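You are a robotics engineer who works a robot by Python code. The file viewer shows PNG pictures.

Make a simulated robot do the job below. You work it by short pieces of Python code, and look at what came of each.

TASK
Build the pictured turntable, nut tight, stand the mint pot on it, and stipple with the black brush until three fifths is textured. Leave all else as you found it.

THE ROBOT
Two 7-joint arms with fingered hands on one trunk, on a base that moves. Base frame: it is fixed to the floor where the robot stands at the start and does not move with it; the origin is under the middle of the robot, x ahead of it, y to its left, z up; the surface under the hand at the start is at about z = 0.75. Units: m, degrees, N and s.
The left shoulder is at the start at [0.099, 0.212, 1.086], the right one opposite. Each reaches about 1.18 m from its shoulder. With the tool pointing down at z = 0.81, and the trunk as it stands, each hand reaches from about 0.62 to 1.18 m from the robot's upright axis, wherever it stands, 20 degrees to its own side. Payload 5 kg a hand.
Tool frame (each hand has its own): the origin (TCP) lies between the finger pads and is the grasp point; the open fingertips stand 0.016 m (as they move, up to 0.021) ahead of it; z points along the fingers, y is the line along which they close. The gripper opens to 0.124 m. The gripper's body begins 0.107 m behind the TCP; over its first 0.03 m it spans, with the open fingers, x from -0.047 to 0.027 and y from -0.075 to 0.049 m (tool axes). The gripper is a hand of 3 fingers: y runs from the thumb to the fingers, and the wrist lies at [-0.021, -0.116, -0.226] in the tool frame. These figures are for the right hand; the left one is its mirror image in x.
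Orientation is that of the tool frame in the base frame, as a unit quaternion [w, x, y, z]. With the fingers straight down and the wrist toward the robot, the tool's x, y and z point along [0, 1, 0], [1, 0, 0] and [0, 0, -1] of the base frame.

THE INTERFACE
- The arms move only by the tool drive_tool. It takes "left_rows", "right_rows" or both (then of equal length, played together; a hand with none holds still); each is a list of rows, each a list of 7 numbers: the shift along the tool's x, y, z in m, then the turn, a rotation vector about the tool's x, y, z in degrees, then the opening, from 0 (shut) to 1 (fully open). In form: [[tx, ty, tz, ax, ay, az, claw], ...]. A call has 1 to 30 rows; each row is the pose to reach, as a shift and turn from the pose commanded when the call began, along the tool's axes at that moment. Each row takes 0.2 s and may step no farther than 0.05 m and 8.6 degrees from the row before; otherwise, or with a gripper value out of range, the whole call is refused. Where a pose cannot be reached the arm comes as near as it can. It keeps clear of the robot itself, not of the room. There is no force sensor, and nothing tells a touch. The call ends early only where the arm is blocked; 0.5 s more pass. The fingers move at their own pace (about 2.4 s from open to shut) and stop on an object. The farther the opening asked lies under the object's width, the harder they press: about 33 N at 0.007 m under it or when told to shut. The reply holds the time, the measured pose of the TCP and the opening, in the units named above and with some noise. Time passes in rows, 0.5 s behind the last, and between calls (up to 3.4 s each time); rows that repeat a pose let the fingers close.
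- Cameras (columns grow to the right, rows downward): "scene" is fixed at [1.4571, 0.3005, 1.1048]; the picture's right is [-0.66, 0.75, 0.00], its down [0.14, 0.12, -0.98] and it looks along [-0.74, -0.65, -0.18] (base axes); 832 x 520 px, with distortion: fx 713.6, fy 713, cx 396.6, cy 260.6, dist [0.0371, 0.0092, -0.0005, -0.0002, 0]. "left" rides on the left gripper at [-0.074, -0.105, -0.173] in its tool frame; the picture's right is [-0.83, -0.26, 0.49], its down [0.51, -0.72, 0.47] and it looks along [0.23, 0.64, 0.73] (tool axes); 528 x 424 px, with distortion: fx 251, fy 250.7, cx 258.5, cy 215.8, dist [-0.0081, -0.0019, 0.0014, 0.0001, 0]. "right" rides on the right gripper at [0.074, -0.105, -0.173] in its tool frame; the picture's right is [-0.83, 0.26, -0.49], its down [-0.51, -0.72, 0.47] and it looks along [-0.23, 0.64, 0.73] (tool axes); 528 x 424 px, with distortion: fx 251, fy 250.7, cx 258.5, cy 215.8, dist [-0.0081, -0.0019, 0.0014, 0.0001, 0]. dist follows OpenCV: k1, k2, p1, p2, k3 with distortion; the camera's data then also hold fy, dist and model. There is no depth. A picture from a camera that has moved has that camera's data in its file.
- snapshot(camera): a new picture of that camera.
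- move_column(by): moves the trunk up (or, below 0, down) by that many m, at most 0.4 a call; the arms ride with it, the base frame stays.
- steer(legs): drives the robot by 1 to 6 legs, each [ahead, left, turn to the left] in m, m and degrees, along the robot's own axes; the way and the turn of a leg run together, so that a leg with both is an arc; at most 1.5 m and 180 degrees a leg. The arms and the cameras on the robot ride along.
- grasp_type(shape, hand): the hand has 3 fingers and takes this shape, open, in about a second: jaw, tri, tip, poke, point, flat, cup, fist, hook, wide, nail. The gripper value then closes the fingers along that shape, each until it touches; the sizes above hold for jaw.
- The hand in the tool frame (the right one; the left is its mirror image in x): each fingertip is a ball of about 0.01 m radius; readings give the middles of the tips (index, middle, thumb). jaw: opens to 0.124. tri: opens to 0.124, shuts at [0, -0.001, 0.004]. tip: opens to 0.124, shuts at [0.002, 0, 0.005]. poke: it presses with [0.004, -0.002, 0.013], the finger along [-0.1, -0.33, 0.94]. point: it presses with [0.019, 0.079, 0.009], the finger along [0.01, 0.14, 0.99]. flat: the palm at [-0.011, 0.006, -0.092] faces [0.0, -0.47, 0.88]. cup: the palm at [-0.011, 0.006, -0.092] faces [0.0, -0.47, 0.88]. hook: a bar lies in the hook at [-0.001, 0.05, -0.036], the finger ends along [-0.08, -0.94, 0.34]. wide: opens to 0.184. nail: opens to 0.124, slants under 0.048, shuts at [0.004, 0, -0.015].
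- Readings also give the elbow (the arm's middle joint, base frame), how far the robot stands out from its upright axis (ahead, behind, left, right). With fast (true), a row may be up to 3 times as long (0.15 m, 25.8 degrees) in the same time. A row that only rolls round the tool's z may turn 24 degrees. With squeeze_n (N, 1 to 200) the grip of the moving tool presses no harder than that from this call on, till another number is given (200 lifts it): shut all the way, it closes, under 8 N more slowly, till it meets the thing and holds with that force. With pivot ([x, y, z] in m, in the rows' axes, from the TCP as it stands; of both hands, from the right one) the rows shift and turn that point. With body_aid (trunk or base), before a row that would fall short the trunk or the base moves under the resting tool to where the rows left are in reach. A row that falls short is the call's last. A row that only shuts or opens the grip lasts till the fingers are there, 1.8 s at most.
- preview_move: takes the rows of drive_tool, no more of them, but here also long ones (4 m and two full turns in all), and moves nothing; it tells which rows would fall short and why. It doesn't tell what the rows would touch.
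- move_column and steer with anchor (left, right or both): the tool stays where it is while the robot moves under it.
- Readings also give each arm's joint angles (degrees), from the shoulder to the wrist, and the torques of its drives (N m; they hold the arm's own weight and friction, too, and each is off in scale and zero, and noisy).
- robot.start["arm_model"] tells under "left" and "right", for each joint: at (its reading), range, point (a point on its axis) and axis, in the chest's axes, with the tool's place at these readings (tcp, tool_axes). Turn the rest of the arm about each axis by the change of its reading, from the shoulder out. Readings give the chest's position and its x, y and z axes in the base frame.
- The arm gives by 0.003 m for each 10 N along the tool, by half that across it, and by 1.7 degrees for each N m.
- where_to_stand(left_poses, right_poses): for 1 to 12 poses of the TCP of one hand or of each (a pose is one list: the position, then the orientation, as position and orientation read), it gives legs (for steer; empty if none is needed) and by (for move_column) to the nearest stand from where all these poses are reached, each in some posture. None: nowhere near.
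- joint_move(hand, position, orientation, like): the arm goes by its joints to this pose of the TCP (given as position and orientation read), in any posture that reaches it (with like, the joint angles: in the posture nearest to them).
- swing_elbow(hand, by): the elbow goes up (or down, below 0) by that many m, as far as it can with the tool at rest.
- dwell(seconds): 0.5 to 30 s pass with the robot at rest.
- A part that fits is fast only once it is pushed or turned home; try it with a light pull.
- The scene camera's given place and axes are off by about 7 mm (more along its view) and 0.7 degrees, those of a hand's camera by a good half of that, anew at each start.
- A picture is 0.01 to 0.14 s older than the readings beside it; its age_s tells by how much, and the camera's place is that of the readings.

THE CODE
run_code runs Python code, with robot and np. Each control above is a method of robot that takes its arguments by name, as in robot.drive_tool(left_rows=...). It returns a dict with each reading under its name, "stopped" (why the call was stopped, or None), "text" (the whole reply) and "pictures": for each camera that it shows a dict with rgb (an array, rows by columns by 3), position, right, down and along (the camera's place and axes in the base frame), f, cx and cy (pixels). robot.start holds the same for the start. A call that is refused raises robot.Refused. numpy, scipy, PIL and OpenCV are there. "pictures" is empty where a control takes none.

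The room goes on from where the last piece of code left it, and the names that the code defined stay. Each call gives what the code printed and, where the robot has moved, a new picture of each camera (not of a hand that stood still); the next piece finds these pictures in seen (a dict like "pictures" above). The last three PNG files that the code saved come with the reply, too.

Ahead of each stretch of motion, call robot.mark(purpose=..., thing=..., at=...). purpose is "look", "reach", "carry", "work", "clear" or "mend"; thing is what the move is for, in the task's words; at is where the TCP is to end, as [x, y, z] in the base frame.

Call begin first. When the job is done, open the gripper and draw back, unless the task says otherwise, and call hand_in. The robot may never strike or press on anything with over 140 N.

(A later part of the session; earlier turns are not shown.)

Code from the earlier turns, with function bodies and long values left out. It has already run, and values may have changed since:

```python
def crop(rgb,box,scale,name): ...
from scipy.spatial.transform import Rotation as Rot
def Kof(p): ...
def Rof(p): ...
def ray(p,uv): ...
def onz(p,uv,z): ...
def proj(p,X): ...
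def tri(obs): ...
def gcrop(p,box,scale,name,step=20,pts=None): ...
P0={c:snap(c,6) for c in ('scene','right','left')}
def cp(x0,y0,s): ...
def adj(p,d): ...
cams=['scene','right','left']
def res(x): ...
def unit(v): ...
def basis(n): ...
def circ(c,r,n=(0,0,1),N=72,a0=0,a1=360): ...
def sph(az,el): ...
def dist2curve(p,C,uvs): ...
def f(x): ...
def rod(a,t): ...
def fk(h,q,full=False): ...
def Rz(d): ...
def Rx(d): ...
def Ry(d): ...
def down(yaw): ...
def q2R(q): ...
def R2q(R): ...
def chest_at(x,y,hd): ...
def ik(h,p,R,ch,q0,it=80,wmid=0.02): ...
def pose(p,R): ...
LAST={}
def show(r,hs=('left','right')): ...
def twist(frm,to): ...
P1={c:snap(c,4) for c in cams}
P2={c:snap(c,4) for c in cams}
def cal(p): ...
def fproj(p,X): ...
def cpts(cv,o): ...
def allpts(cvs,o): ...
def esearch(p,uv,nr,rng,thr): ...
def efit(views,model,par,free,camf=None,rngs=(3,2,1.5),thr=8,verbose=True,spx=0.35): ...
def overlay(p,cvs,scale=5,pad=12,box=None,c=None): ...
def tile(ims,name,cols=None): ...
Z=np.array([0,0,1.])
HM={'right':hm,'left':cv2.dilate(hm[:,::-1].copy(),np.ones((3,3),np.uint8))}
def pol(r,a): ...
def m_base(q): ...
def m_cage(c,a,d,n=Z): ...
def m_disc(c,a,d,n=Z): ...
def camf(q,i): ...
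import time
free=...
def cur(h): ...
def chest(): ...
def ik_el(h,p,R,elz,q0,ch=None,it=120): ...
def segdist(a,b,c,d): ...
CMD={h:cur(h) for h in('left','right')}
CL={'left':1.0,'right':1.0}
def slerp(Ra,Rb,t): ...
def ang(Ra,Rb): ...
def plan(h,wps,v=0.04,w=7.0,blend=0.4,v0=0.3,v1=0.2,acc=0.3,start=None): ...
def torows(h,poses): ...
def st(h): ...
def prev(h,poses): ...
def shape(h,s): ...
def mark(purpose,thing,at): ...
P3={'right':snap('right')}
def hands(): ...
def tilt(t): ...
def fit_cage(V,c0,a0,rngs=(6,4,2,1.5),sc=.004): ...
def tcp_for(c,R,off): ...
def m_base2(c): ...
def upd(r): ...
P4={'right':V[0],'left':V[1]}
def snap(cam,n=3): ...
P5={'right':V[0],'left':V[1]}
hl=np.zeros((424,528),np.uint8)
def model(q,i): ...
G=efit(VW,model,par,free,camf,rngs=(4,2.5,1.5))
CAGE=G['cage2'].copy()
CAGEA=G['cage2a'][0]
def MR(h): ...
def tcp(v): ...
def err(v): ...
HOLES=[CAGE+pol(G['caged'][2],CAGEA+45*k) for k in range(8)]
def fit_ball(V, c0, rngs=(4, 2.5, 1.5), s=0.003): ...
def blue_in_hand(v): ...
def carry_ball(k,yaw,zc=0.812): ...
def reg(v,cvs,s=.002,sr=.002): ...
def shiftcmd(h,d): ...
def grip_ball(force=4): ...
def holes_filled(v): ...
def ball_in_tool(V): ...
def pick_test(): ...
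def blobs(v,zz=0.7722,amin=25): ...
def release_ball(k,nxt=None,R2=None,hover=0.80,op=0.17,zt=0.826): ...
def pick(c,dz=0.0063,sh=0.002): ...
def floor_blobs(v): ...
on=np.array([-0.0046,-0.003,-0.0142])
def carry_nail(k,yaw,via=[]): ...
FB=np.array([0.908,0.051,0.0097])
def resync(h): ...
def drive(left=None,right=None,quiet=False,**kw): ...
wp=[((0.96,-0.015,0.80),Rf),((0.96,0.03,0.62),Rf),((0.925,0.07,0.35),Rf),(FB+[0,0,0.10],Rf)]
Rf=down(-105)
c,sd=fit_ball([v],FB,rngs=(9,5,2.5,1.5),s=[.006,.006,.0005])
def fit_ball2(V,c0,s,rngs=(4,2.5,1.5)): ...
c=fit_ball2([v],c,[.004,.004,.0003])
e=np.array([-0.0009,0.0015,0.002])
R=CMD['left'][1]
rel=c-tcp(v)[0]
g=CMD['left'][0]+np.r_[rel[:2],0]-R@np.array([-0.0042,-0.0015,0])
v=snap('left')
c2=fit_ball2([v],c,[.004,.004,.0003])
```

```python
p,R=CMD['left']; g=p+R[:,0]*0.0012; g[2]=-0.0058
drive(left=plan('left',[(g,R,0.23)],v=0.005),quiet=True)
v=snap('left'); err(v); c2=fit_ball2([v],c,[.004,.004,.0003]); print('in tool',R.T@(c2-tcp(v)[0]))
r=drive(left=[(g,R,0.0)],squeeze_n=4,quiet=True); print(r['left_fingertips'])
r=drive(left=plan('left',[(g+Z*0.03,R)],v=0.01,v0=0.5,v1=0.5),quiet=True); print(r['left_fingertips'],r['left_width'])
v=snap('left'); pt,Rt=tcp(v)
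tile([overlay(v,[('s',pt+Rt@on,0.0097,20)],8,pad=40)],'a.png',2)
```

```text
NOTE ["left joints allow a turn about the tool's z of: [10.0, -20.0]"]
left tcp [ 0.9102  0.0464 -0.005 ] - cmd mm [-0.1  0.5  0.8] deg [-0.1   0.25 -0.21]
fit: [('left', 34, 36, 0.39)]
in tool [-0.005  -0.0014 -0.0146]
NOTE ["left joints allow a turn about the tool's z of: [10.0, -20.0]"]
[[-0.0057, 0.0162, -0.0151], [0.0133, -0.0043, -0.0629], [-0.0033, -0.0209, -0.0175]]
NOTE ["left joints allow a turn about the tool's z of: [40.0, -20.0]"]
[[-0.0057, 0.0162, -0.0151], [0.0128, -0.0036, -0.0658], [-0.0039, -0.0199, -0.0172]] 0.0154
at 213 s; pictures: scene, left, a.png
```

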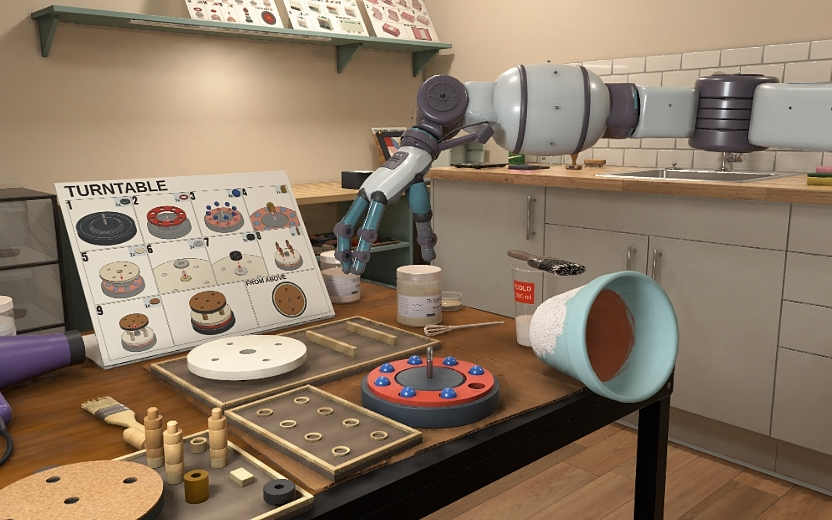

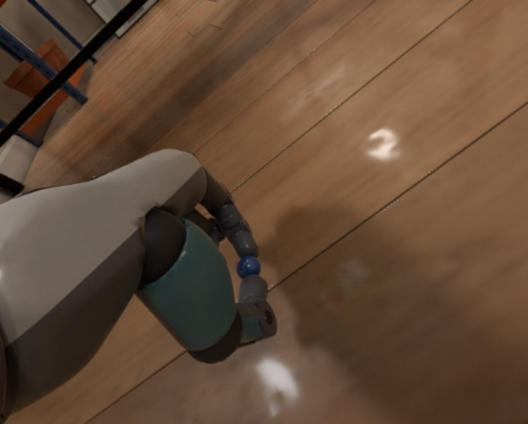

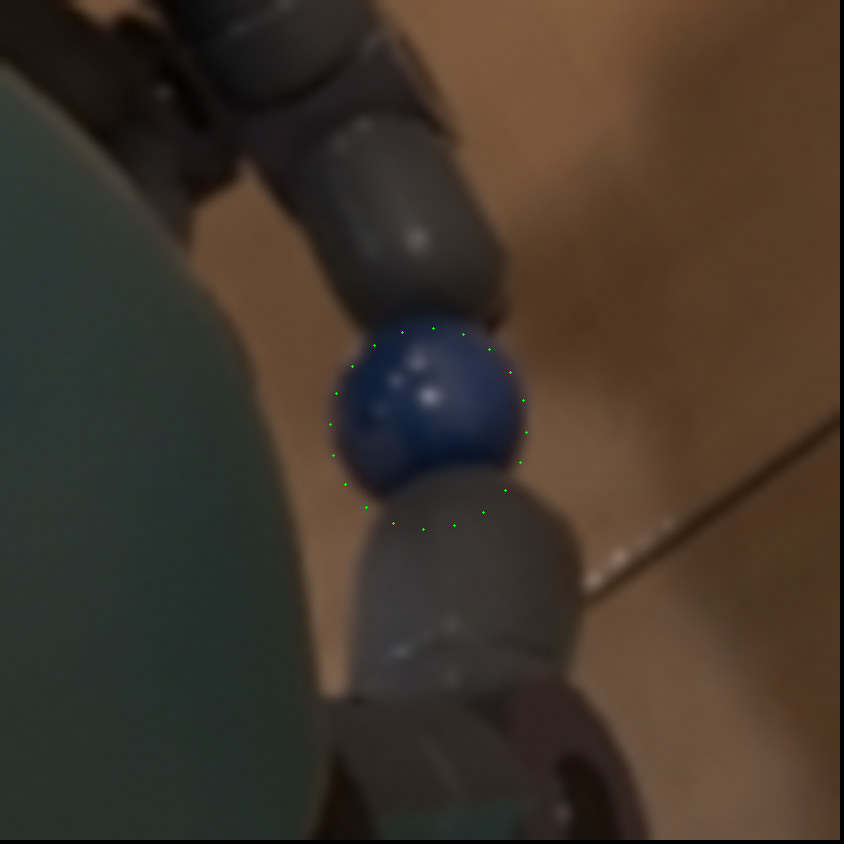

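```python
Rf=CMD['left'][1]; on=np.array([-0.005,-0.0015,-0.0145]); R2=down(-110); tg=HOLES[1]+Z*0.0115-R2@on
pl=plan('left',[((0.925,0.07,0.35),Rf),((0.96,0.03,0.62),Rf),((0.96,-0.015,0.84),Rf),(np.r_[tg[:2],0.83]+[0.01,0.01,0],R2),(tg+Z*0.012,R2)],v=0.04,v0=0.2,acc=0.2,v1=0.1)
print(len(pl)); prev('left',pl)
mark('carry','blue ball',tg)
r=drive(left=pl); print(r['left_fingertips'])
V=hands(); err(V[1]); c,sd=fit_ball(V,HOLES[1]+Z*0.0235); print('ball-hole',((c-HOLES[1])*1000).round(1))
qc=fit_cage(V,CAGE,CAGEA,rngs=(4,2.5,1.5))
tile([overlay(v,[('s',c,0.0097,20),('c',HOLES[1],Z,0.0105,'all',20)],7,pad=35) for v in V],'a.png',2)
```

```text
32
every row is in reach
left fingertips at the last pose, as now bent (base frame): [[0.765, -0.2, 0.809], [0.789, -0.188, 0.861], [0.779, -0.167, 0.812]]
NOTE ["left joints allow a turn about the tool's z of: [210.0, -120.0]"]
NOTE ["left joints allow a turn about the tool's z of: [210.0, -120.0]"]
t=221.9 left at [ 0.7763 -0.1873  0.7934] err mm [-1.9  1.1 -0.8] deg [ 0.2 -0.2 -0.1] w 0.0133 q [100.  32. -69. 116.  47. -79.  44.] el [1.21 0.12 0.91]
[[-0.0044, 0.0162, -0.0138], [0.0126, -0.0041, -0.0648], [-0.0039, -0.0199, -0.0172]]
left tcp [ 0.7767 -0.1886  0.793 ] - cmd mm [-1.5 -0.2 -1.3] deg [ 0.15 -0.14 -0.08]
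fit: [('right', 28, 36, 0.56), ('left', 25, 36, 0.51)]
ball-hole [-0.3 -0.4 21.7]
fit: [('right', 142, 172, 0.18), ('left', 71, 172, 0.25)]
cage [ 0.788  -0.2456  0.7837] [58.3934] tilt deg [-0.2635  0.131 ] [0.0001 0.0001 0.0002]
at 222 s; pictures: scene, left, a.png
```

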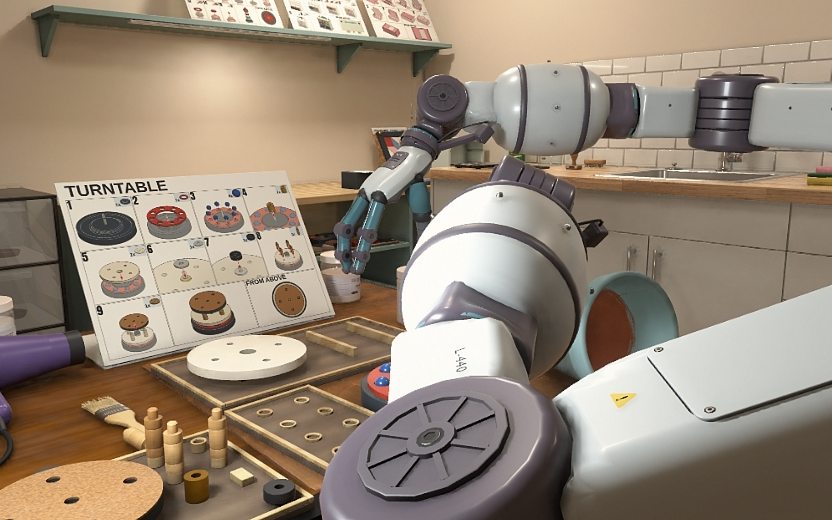

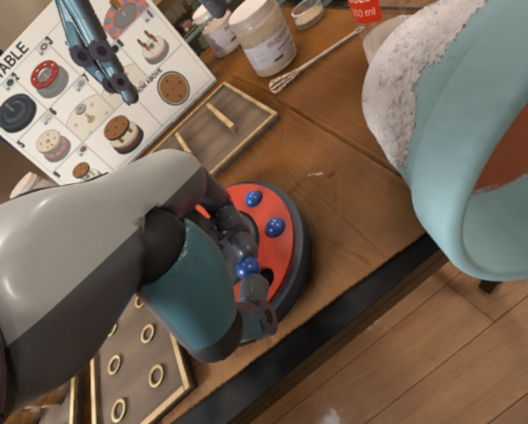

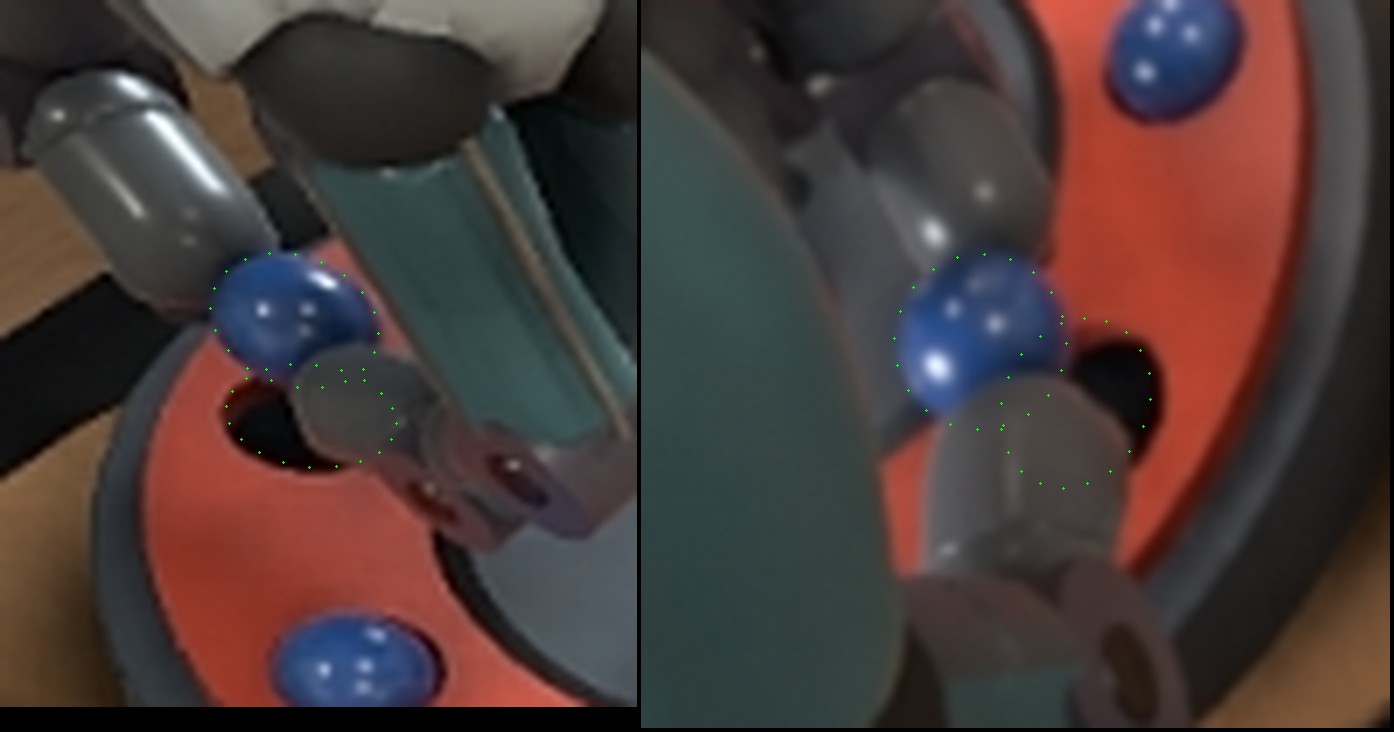

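```python
def _odd(t): return [l for l in t.split('\n') if not l.startswith(('t:','left_','right_','trunk travel','robot x','stands out','chest ')) and 'joints allow' not in l]
import inspect
def drive(left=None,right=None,quiet=False,**kw):
    P={h:list(p) for h,p in(('left',left),('right',right)) if p}; n=max(len(p) for p in P.values())
    for h in P: P[h]+=[P[h][-1]]*(n-len(P[h]))
    i=0
    while i<n:
        j=min(n,i+30)
        for k in range(i+1,j):
            if any(ang(CMD[h][1],P[h][k][1])>170 for h in P): j=k; break
        r=upd(robot.drive_tool(**{h+'_rows':torows(h,P[h][i:j]) for h in P},**kw))
        for h in P: CMD[h]=P[h][j-1][:2]; CL[h]=float(np.clip(P[h][j-1][2],0,1))
        i=j; odd=_odd(r['text'])
        if odd: print('NOTE',odd)
        if r['stopped'] or any('out of reach' in l or 'short' in l for l in odd):
            for h in P: resync(h); st(h)
            raise RuntimeError('move ended early: %s %s'%(r['stopped'],odd))
    if not quiet:
        for h in P: st(h)
    return r
p,R=CMD['left']; g=p+[-0.0002,0.001,-0.0115]
drive(left=plan('left',[(g,R)],v=0.007),quiet=True)
drive(left=[(g,R,0.22)],quiet=True,squeeze_n=20)
BUSH=np.array([1.1213,-0.2558,0.7805])
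mark('reach','brass bush',BUSH)
drive(left=plan('left',[(g+Z*0.06,R,0.3),((1.0,-0.235,0.88),down(-150),0.6),((1.112,-0.257,0.865),down(-174),0.9)],v=0.045,v1=0.15))
shape('left','tri')
V=hands(); print(holes_filled(V[0])); err(V[1]); P6={'right':V[0],'left':V[1],'scene':snap('scene')}
gcrop(P5['right'],(120,0,240,125),8,'a.png',step=10)
```

```text
t=230.1 left at [ 1.1109 -0.2563  0.8659] err mm [-1.1  0.7  0.9] deg [-0.1  0.2  0. ] w 0.0937 q [108.  42. -56.  72. 105. -92. -67.] el [1.27 0.16 0.99]
left tri 0.1203 [[-0.0115, 0.0667, 0.0046], [0.0132, 0.0654, 0.0047], [0.0011, -0.072, 0.0022]]
[1, 1, 1, 1, 1, 1, 1, 1]
left tcp [ 1.1092 -0.2571  0.8653] - cmd mm [-2.8 -0.1  0.3] deg [0.03 0.25 0.02]
at 231 s; pictures: scene, left, a.png
```

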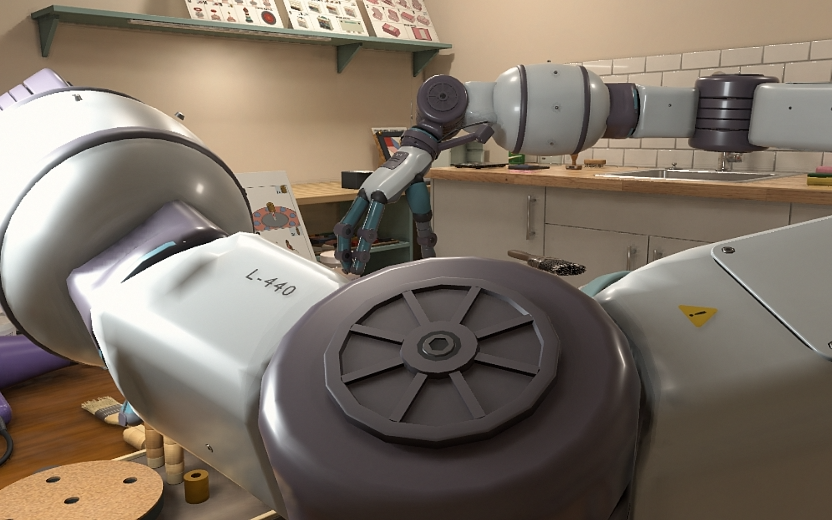

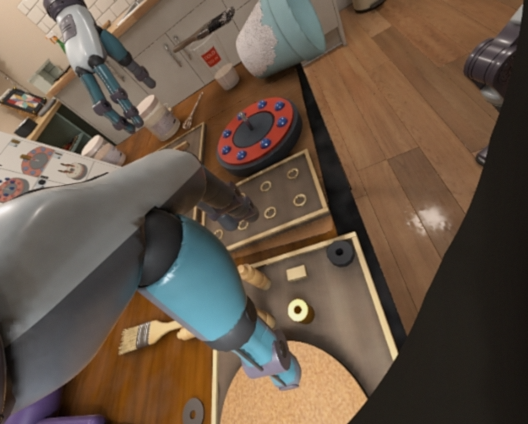

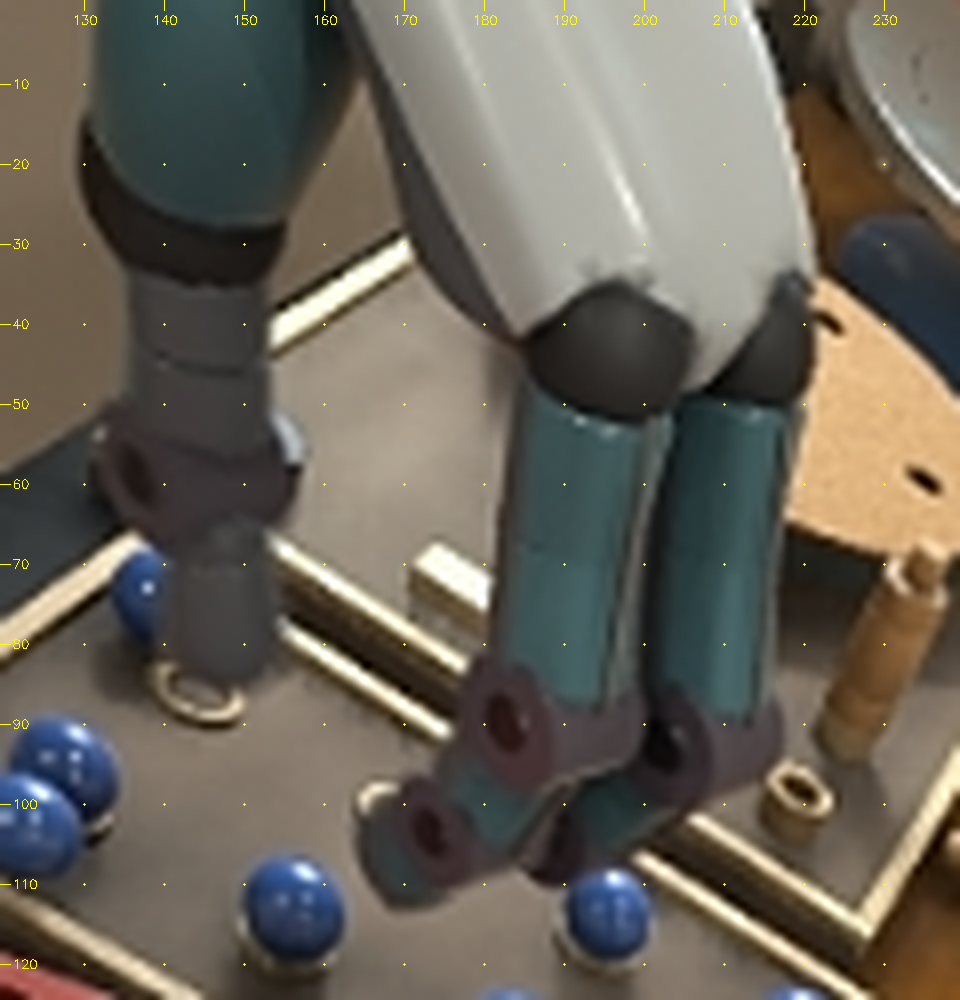

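```python
pt,Rt=tcp(P5['left']); c=cal(P5['right'])
def onx(c,uv,pt,Rt,x):
    d=Rt.T@ray(c,uv); o=Rt.T@(c['position']-pt); return o+d*(x-o[0])/d[0]
for nm,uv,x in [('iDIP',(173,103),-0.024),('iPIP',(183,90),-0.025),('iMCP',(195.5,43),-0.012),('tIP',(135.5,59),-0.0135),('tMCP',(142,22),0),('ttip',(146,77),0),('itip',(170,106),-0.012)]: print(nm,onx(c,uv,pt,Rt,x))
gcrop(P6['left'],(100,225,400,424),5,'a.png',step=20)
```

```text
iDIP [-0.024   0.0341 -0.0114]
iPIP [-0.025   0.0426 -0.0404]
iMCP [-0.012   0.032  -0.0945]
tIP [-0.0135 -0.0428 -0.0181]
tMCP [ 0.     -0.0525 -0.0601]
ttip [ 0.     -0.0321  0.0055]
itip [-0.012   0.0241  0.0071]
at 231 s; pictures: a.png
```

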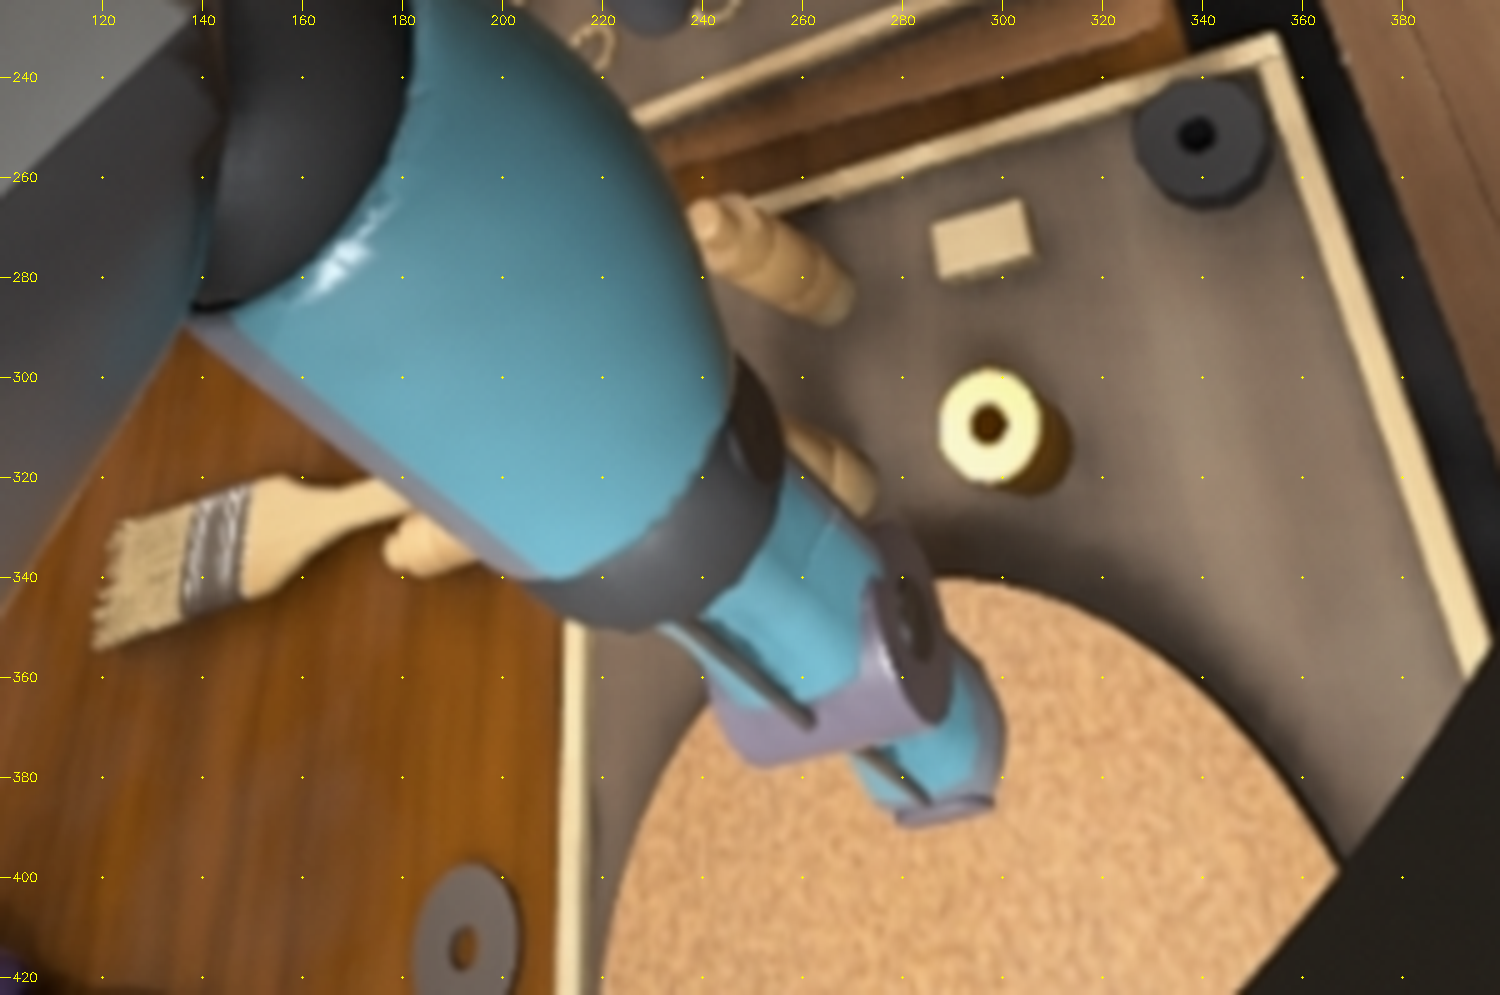

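```python
def m_bush(c,d,n=Z): c=np.array(c); n=unit(n); return [('c',c,n,d[0],'all',24),('c',c,n,d[1],'all',12),('l',c-n*0.003,c-n*(d[2]-0.002),d[0],6),('c',c-n*d[2],n,d[0],(-60,60),10)]
def m_post(c,d,n=Z): c=np.array(c); n=unit(n); return [('l',c-n*0.011,c-n*0.040,d[0],9),('l',c-n*0.002,c-n*0.006,d[1],3),('c',c,n,d[1]*0.9,'far',6)]
def m_wash(c,d,n=Z): c=np.array(c); return [('c',c,n,d[0],'all',28),('c',c,n,d[1],'all',12)]
P6['left']['mask']=HM['left']
VW=[P0['scene'],P0['right'],P0['left'],P1['right'],P1['left'],P2['right'],P2['left'],P3['right'],P4['right'],P5['right'],P5['left'],P6['left']]
par={k:G[k].copy() for k in free}; par.pop('st'); par['dv']=np.zeros((12,6))
par.update(bush=BUSH,bushd=[0.0108,0.0043,0.022],nut=[1.0745,-0.1935,0.7712],nutd=[0.0145,0.004,0.012],posts=[[1.1105,-0.3472,0.8175],[1.1167,-0.3005,0.8175],[1.0698,-0.2953,0.8175]],postd=[0.008,0.0045],wash=np.r_[onz(cal(P6['left']),(192,414),0.7545)],washd=[0.015,0.0043])
par={k:np.array(v,float) for k,v in par.items()}
free2={k:v for k,v in free.items() if k!='st'}; free2.update(dv=[.001]*3+[np.radians(.08)]*3,bush=.002,bushd=.001,nut=.002,nutd=.001,posts=.002,postd=.0006,wash=.003,washd=.001)
free2['caged']=[.0005,.0005,.00003,.0005]; par['caged'][2]=0.063; free2['whited']=[.0005,.0005,.00005,.0005,.0005]; par['whited'][2]=0.05
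def camf(q,i):
    v=VW[i]; return adj(v,q['cal'][cams.index(v['cam'])]+(q['dv'][i] if v['cam']!='scene' else 0))
def model(q,i):
    cv=[]
    if i not in(7,11): cv=[('s',b,q['rb'][0],10) for b in q['balls']]
    if i<7: cv+=m_base(q)
    if i>7:
        c=np.r_[q['base'],0]; d=q['based']
        cv+=(m_cage(q['cage2'],q['cage2a'][0],q['caged']) if i<11 else m_cage(q['cage2'],q['cage2a'][0],q['caged'])[:2])+[('c',c+Z*d[1],Z,d[0],(80,280),30),('l',c+Z*0.790,c+Z*0.808,d[6],8)]
    if i in(0,1,3,4,5,6,7): cv+=m_cage(q['cage'],q['cagea'][0],q['caged'])
    if i not in(2,11): cv+=m_disc(q['white'],q['whitea'][0],q['whited'])
    if i in(0,1,2,4): cv+=m_disc(q['cork'],q['corka'][0],q['corkd'])
    if i==11: cv+=[('c',q['cork'],Z,q['corkd'][0],'all',60)]
    if i in(0,1,2,3,4,11): cv+=m_bush(q['bush'],q['bushd'])+m_bush(q['nut'],q['nutd'])[:3]
    if i in(0,1,3,4,8): cv+=sum([m_post(c,q['postd']) for c in q['posts']],[])
    if i in(1,3,8,9,11): cv+=m_wash(q['wash'],q['washd'])
    return cv
t0=time.time()
G2=efit(VW,model,par,free2,camf,rngs=(3,2,1.5))
for k in free2: 
    if k in('cal','dv'): print(k,np.c_[G2[k][:,:3]*1000,np.degrees(G2[k][:,3:])].round(2))
    elif k!='balls': print(k,G2[k],G2['_sd'][k].max().round(4))
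print(time.time()-t0)
sm=lambda q:m_bush(q['bush'],q['bushd'])+m_bush(q['nut'],q['nutd'])[:3]+sum([m_post(c,q['postd']) for c in q['posts']],[])+m_wash(q['wash'],q['washd'])
tile([overlay(VW[i],sm(G2),800,c=camf(G2,i)) for i in (0,11)],'a.png',2)
```

```text
fit: [('scene', 771, 848, 0.14), ('right', 715, 888, 0.12), ('left', 295, 460, 0.2), ('right', 732, 762, 0.12), ('left', 621, 848, 0.16), ('right', 368, 526, 0.08), ('left', 503, 526, 0.16), ('right', 216, 298, 0.16), ('right', 454, 554, 0.14), ('right', 379, 464, 0.12), ('left', 292, 424, 0.11), ('left', 226, 312, 0.12)]
cal [[-1.87  3.22  1.68 -0.48 -0.39  0.41]
 [-0.25  0.21  0.11  0.06 -0.28  0.01]
 [ 0.61 -3.85 -1.21  0.29  0.22  0.18]]
dv [[ 0.    0.    0.    0.    0.    0.  ]
 [ 0.38 -0.16 -0.74  0.04 -0.01 -0.01]
 [-0.77  0.4   1.23  0.03 -0.08  0.03]
 [ 0.23 -0.35 -0.75  0.07  0.01 -0.01]
 [ 0.44  0.53 -0.09 -0.04  0.03 -0.02]
 [ 0.39 -0.22  0.35 -0.06  0.04 -0.01]
 [ 0.74  0.73 -0.51 -0.04  0.03 -0.05]
 [-0.37 -0.2   0.14 -0.   -0.03  0.01]
 [-1.08  0.09  0.07 -0.01 -0.01  0.01]
 [ 0.49  0.81  0.89 -0.03 -0.01  0.01]
 [ 0.41 -0.97 -0.72  0.07  0.02 -0.  ]
 [-0.92 -0.63  0.09 -0.01  0.    0.04]]
rb [0.0096] 0.0
base [ 0.7887 -0.2473] 0.0004
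based [0.0874 0.7785 0.0759 0.0449 0.782  0.7549 0.0039 0.825 ] 0.004
cage [ 0.6969 -0.4827  0.7818] 0.0006
cagea [38.3652] 0.1113
caged [0.08   0.0457 0.063  0.0104] 0.0001
white [ 0.8794 -0.5041  0.7876] 0.0006
whitea [-6.6225] 0.1777
whited [0.082  0.0115 0.05   0.005  0.0119] 0.0002
cork [ 1.2207 -0.2907  0.7853] 0.0007
corka [-6.4707] 0.3017
corkd [0.074  0.0058 0.0499 0.0057 0.0136] 0.0004
cage2 [ 0.7888 -0.2463  0.7847] 0.0006
cage2a [58.5245] 0.1025
bush [ 1.1222 -0.2561  0.7805] 0.0006
bushd [0.011  0.0041 0.0228] 0.0002
nut [ 1.0753 -0.1932  0.7716] 0.0006
nutd [0.0148 0.0042 0.012 ] 0.001
posts [[ 1.1118 -0.3473  0.8182]
 [ 1.1171 -0.3017  0.8181]
 [ 1.0705 -0.2961  0.8183]] 0.0007
postd [0.0089 0.0048] 0.0001
wash [ 1.1859 -0.425   0.7529] 0.0007
washd [0.0157 0.0042] 0.0002
34.59675216674805
at 231 s; pictures: a.png
```

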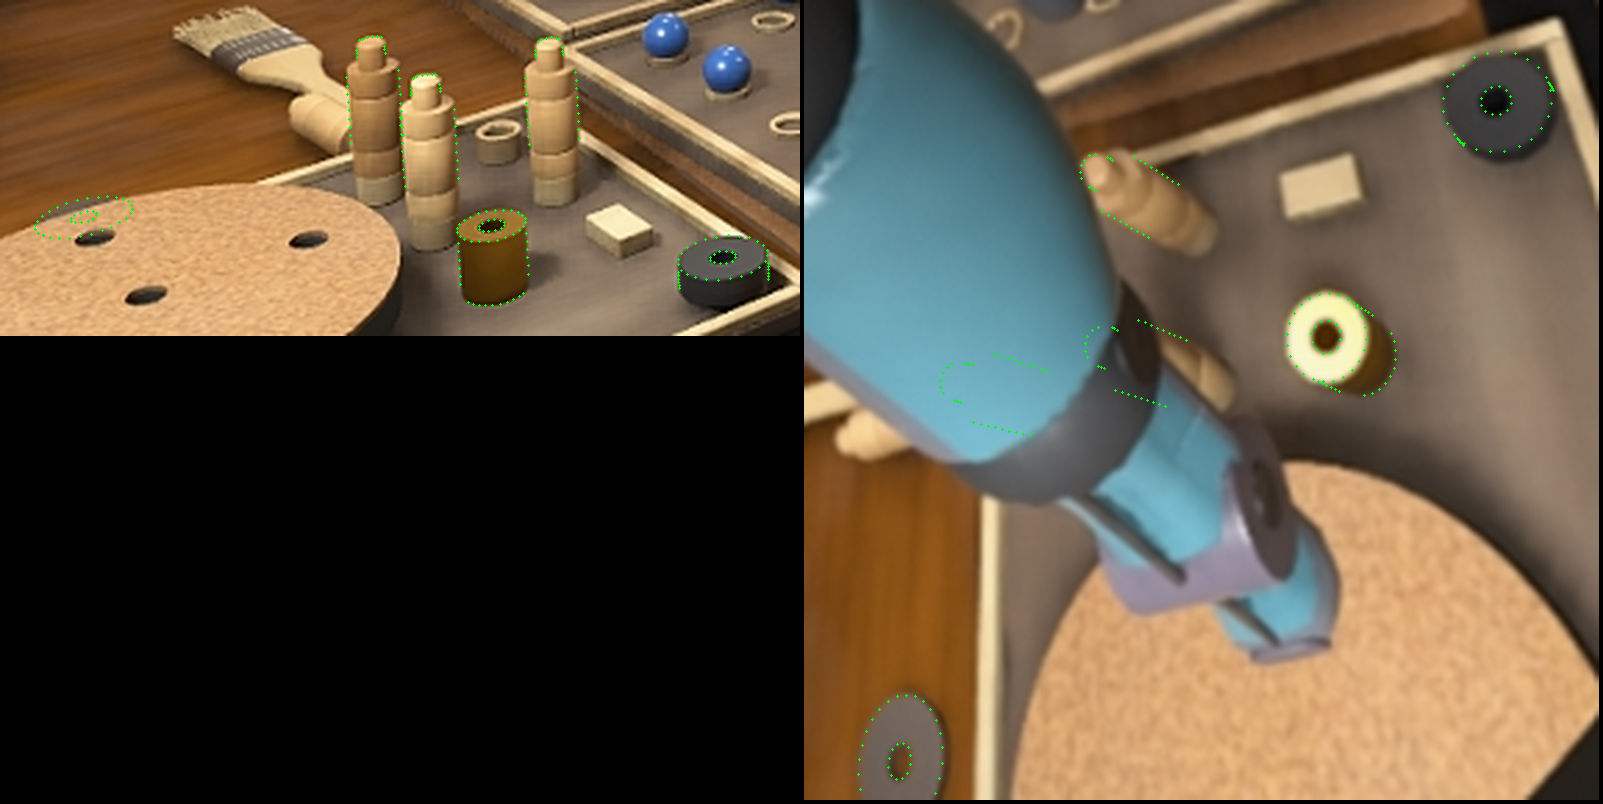

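```python
G=G2; CAL=dict(zip(cams,G['cal'])); BS=np.r_[G['base'],0]; BUSH=G['bush'].copy(); CAGE=G['cage2'].copy(); CAGEA=G['cage2a'][0]
def true_tcp(v,cvs,s=.0015,sr=.0012,mask=None):
    c2,d=reg(v,cvs,s,sr); X,R=tcp(v); c=cal(v); Xc=(X-c['position'])@Rof(c); Xt=c2['position']+Rof(c2)@Xc; Rt=Rof(c2)@Rof(c).T@R
    h=v['cam']; print(h,'true-cmd mm',((Xt-CMD[h][0])*1000).round(1),'deg',np.degrees(Rot.from_matrix(Rt@CMD[h][1].T).as_rotvec()).round(2)); return Xt,Rt,c2
def m_tray3(): return m_bush(G['nut'],G['nutd'])[:3]+[('c',G['cork'],Z,G['corkd'][0],'all',60)]
Xt,Rt,_=true_tcp(P6['left'],m_tray3()+m_bush(BUSH,G['bushd'])+m_wash(G['wash'],G['washd']))
shiftcmd('left',[-0.0015,-0.0003,0])
R=down(-156); g=BUSH-Z*0.004-R[:,1]*0.001
drive(left=plan('left',[(g+Z*0.065,R,0.21),(g+Z*0.027,R,0.21)],v=0.02,v1=0.2),squeeze_n=20)
v=snap('left'); v['mask']=hl
Xt,Rt,c2=true_tcp(v,m_tray3()+m_bush(BUSH,G['bushd'])); print(LAST['left_fingertips'])
vr=snap('right')
tile([overlay(v,m_bush(BUSH,G['bushd']),6,c=c2,pad=55),overlay(vr,m_bush(BUSH,G['bushd']),8,pad=40)],'a.png',2)
```

```text
left true-cmd mm [-3.4 -0.7  1.2] deg [0.02 0.25 0.01]
t=236.5 left at [ 1.122  -0.2552  0.8041] err mm [-1.1  0.5  0.6] deg [ 0.  -0.2 -0.4] w 0.0268 q [102.  46. -56.  79. 100. -79. -54.] el [1.3  0.21 0.95]
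left true-cmd mm [-2.1  0.   1.7] deg [-0.01 -0.12 -0.35]
[[-0.0119, 0.0211, 0.0039], [0.0129, 0.0206, 0.0042], [-0.0016, -0.0213, 0.0033]]
at 237 s; pictures: scene, left, a.png
```

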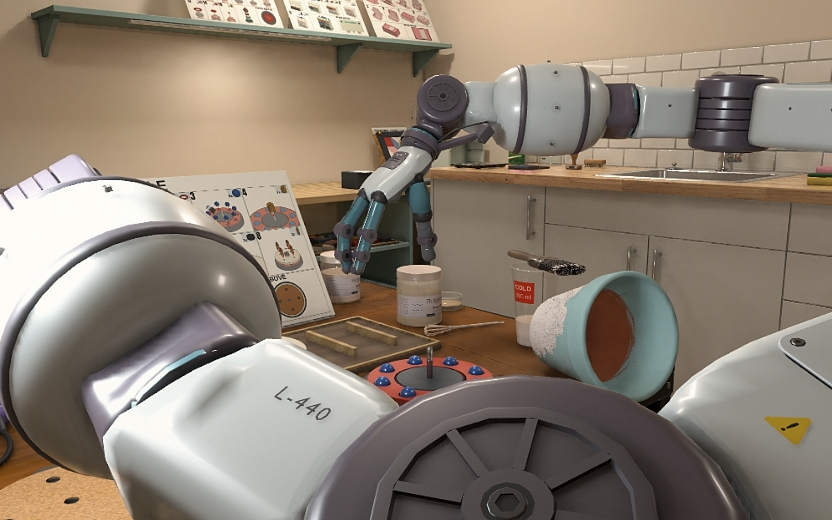

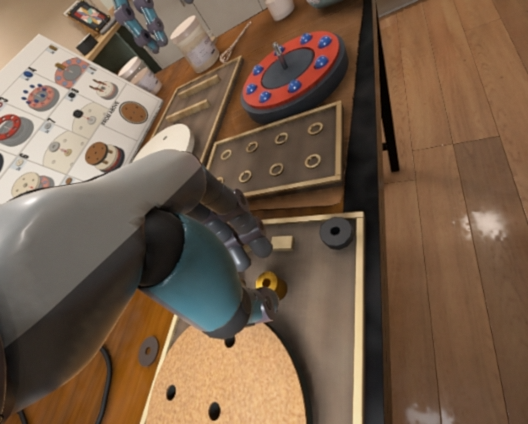

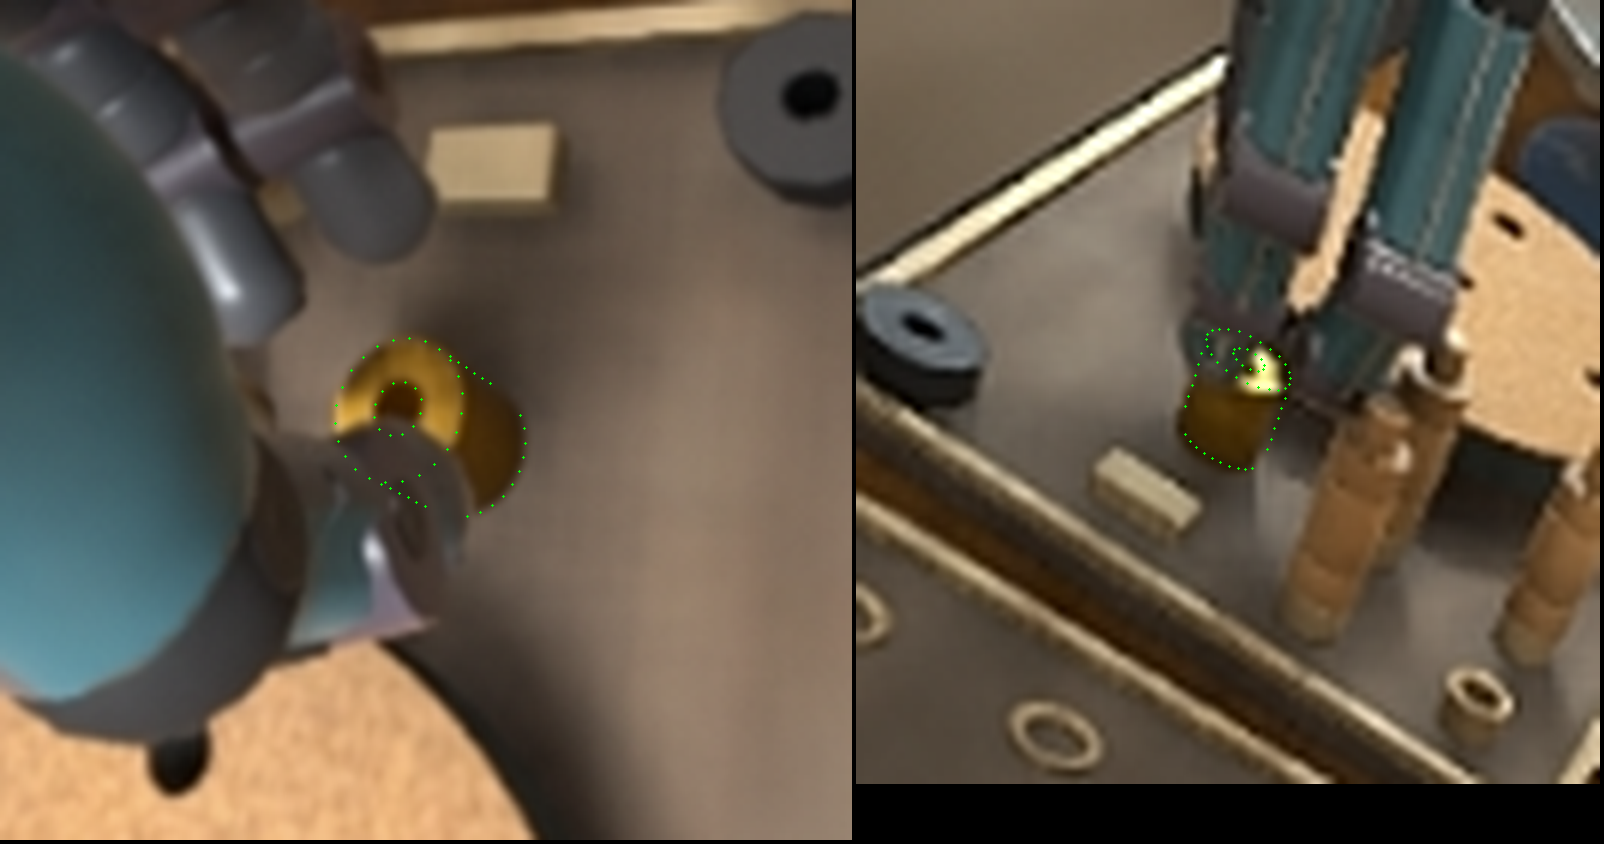

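```python
shiftcmd('left',[-0.002,0,0.0012])
drive(left=plan('left',[(g+Z*0.02,R,0.215),(g,R,0.215)],v=0.01,v1=0.2),quiet=True)
v=snap('left'); v['mask']=hl; Xt,Rt,c2=true_tcp(v,m_tray3()+m_bush(BUSH,G['bushd']))
im0=overlay(v,m_bush(BUSH,G['bushd']),6,c=c2,pad=40)
if abs(Xt[2]-g[2])<0.003:
    r=drive(left=[(g,R,0.0)],squeeze_n=10,quiet=True); print(r['left_fingertips'],r['left_width'])
    mark('carry','brass bush',[BS[0],BS[1],0.804])
    r=drive(left=plan('left',[(g+Z*0.03,R)],v=0.015),quiet=True); print(r['left_fingertips'],r['left_width'])
    V=hands(); pt,Rt=tcp(V[1])
    tile([im0]+[overlay(v,m_bush(pt+Z*0.004+Rt[:,1]*0.001,G['bushd']),6,pad=40) for v in V[::-1]],'a.png')
```

```text
left true-cmd mm [-0.2  1.   0.4] deg [-0.1  -0.1  -0.31]
[[-0.0121, 0.0127, 0.0051], [0.0121, 0.0171, 0.0047], [-0.0014, -0.0168, 0.0026]] 0.0136
[[-0.0121, 0.0127, 0.0051], [0.0129, 0.0168, 0.0044], [0.0008, -0.017, 0.0029]] 0.0123
at 244 s; pictures: scene, left, a.png
```

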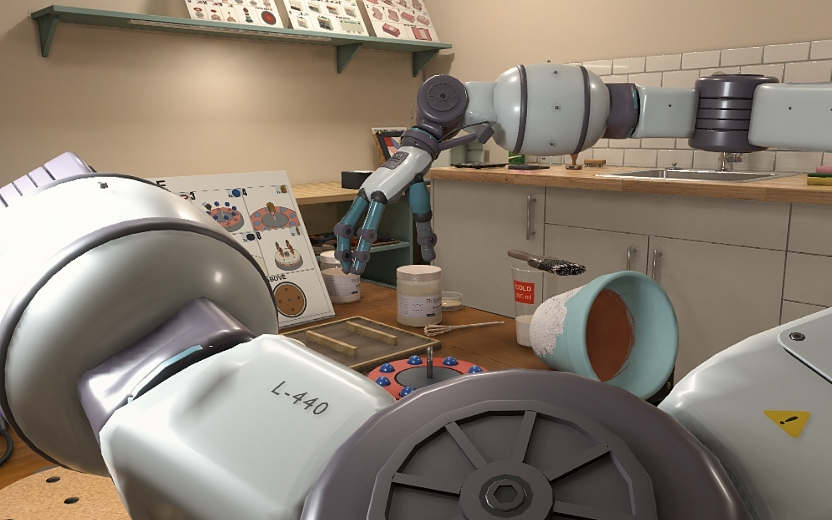

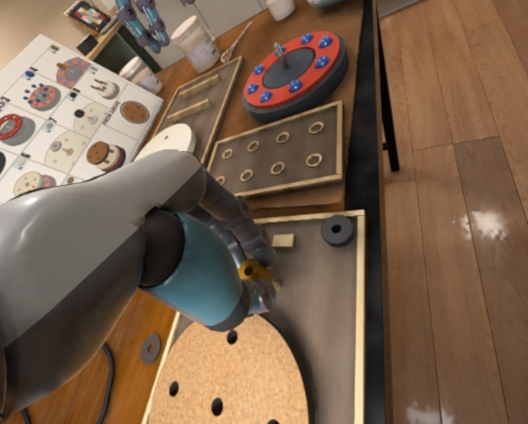

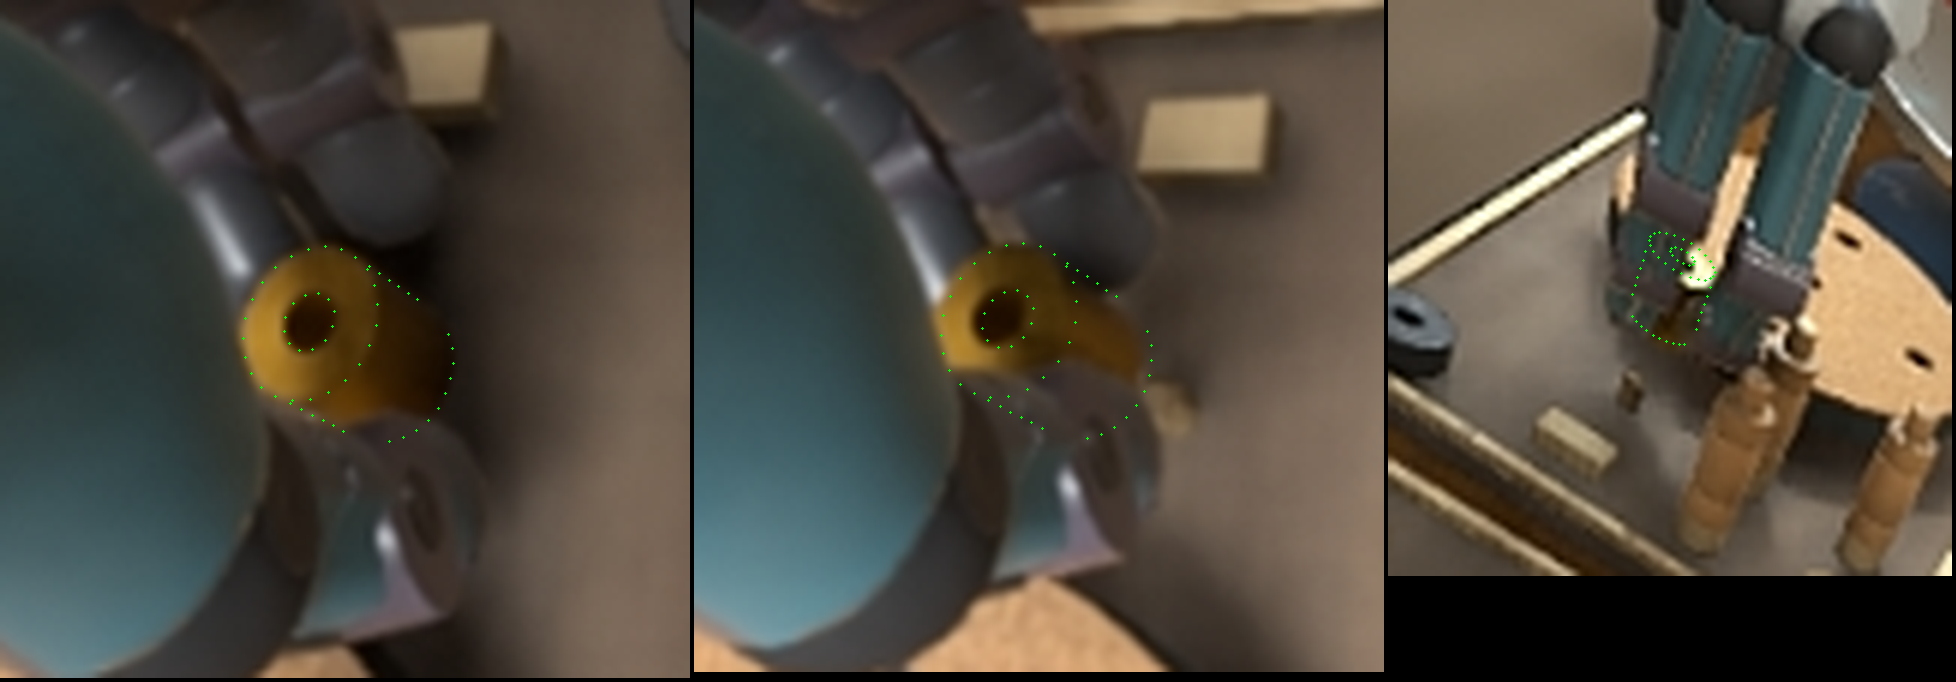

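```python
p,R=CMD['left']; ob=np.array([0.0003,0.0005,-0.004]); R2=down(-88)
tg=np.r_[BS[:2],0.853]-R2@ob
drive(left=plan('left',[(p+Z*0.055,R),(tg+Z*0.02,R2),(tg,R2)],v=0.04,v1=0.08,acc=0.25))
def m_stud(zt=0.8245,z0=0.795): return [('l',BS+Z*z0,BS+Z*(zt-0.002),0.0039,12),('c',BS+Z*zt,Z,0.0032,'far',6)]
def m_land(): return m_cage(CAGE,CAGEA,G['caged'])[:2]+[('c',CAGE,Z,G['caged'][1],'far',20),('c',CAGE-Z*0.006,Z,0.080,'near',20)]
def jfit(V,land,obj,par,free,rngs=(3,2,1.5),sp=.0012,sr=.0012,thr=6):
    C=[cal(v) for v in V]; par=dict(par); par['dv']=np.zeros((len(V),6)); free=dict(free); free['dv']=[sp]*3+[sr]*3
    q=efit(V,lambda q,i:land(i)+obj(q,i),par,free,camf=lambda q,i:adj(C[i],q['dv'][i]),rngs=rngs,thr=thr); return q
V=hands(); V[1]['mask']=None; V[0]['mask']=HM['right']
q=jfit(V,lambda i:m_stud()+m_land(),lambda q,i:m_bush(q['c'],G['bushd'],tilt(q['t'])),dict(c=np.r_[BS[:2],0.853],t=[0,0]),dict(c=.002,t=.03))
n=tilt(q['t']); print('top',(q['c']-BS)*1000,'bottom',(q['c']-n*0.023-BS)*1000,np.degrees(q['t']),q['_sd']['c'],q['_sd']['t'],q['dv'][:,:3]*1000)
tile([overlay(v,m_bush(q['c'],G['bushd'],n)+m_stud(),10,c=c,pad=14) for v,c in zip(V,q['_cams'])],'a.png')
```

```text
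t=249.3 left at [ 0.7899 -0.2451  0.848 ] err mm [ 1.5  1.7 -1. ] deg [ 0.1 -0.1 -0.2] w 0.0123 q [107.  26. -69. 109.  44. -90.  62.] el [1.18 0.08 0.95]
fit: [('right', 130, 188, 0.16), ('left', 113, 188, 0.26)]
top [  0.9814  -1.4564 855.3795] bottom [  1.0256  -1.365  832.3797] [-0.11   -0.2277] [0.0003 0.0002 0.0004] [0.0171 0.0155] [[ 1.1249 -0.2932 -0.0743]
 [-0.9768 -0.6363 -0.5737]]
at 249 s; pictures: scene, left, a.png
```

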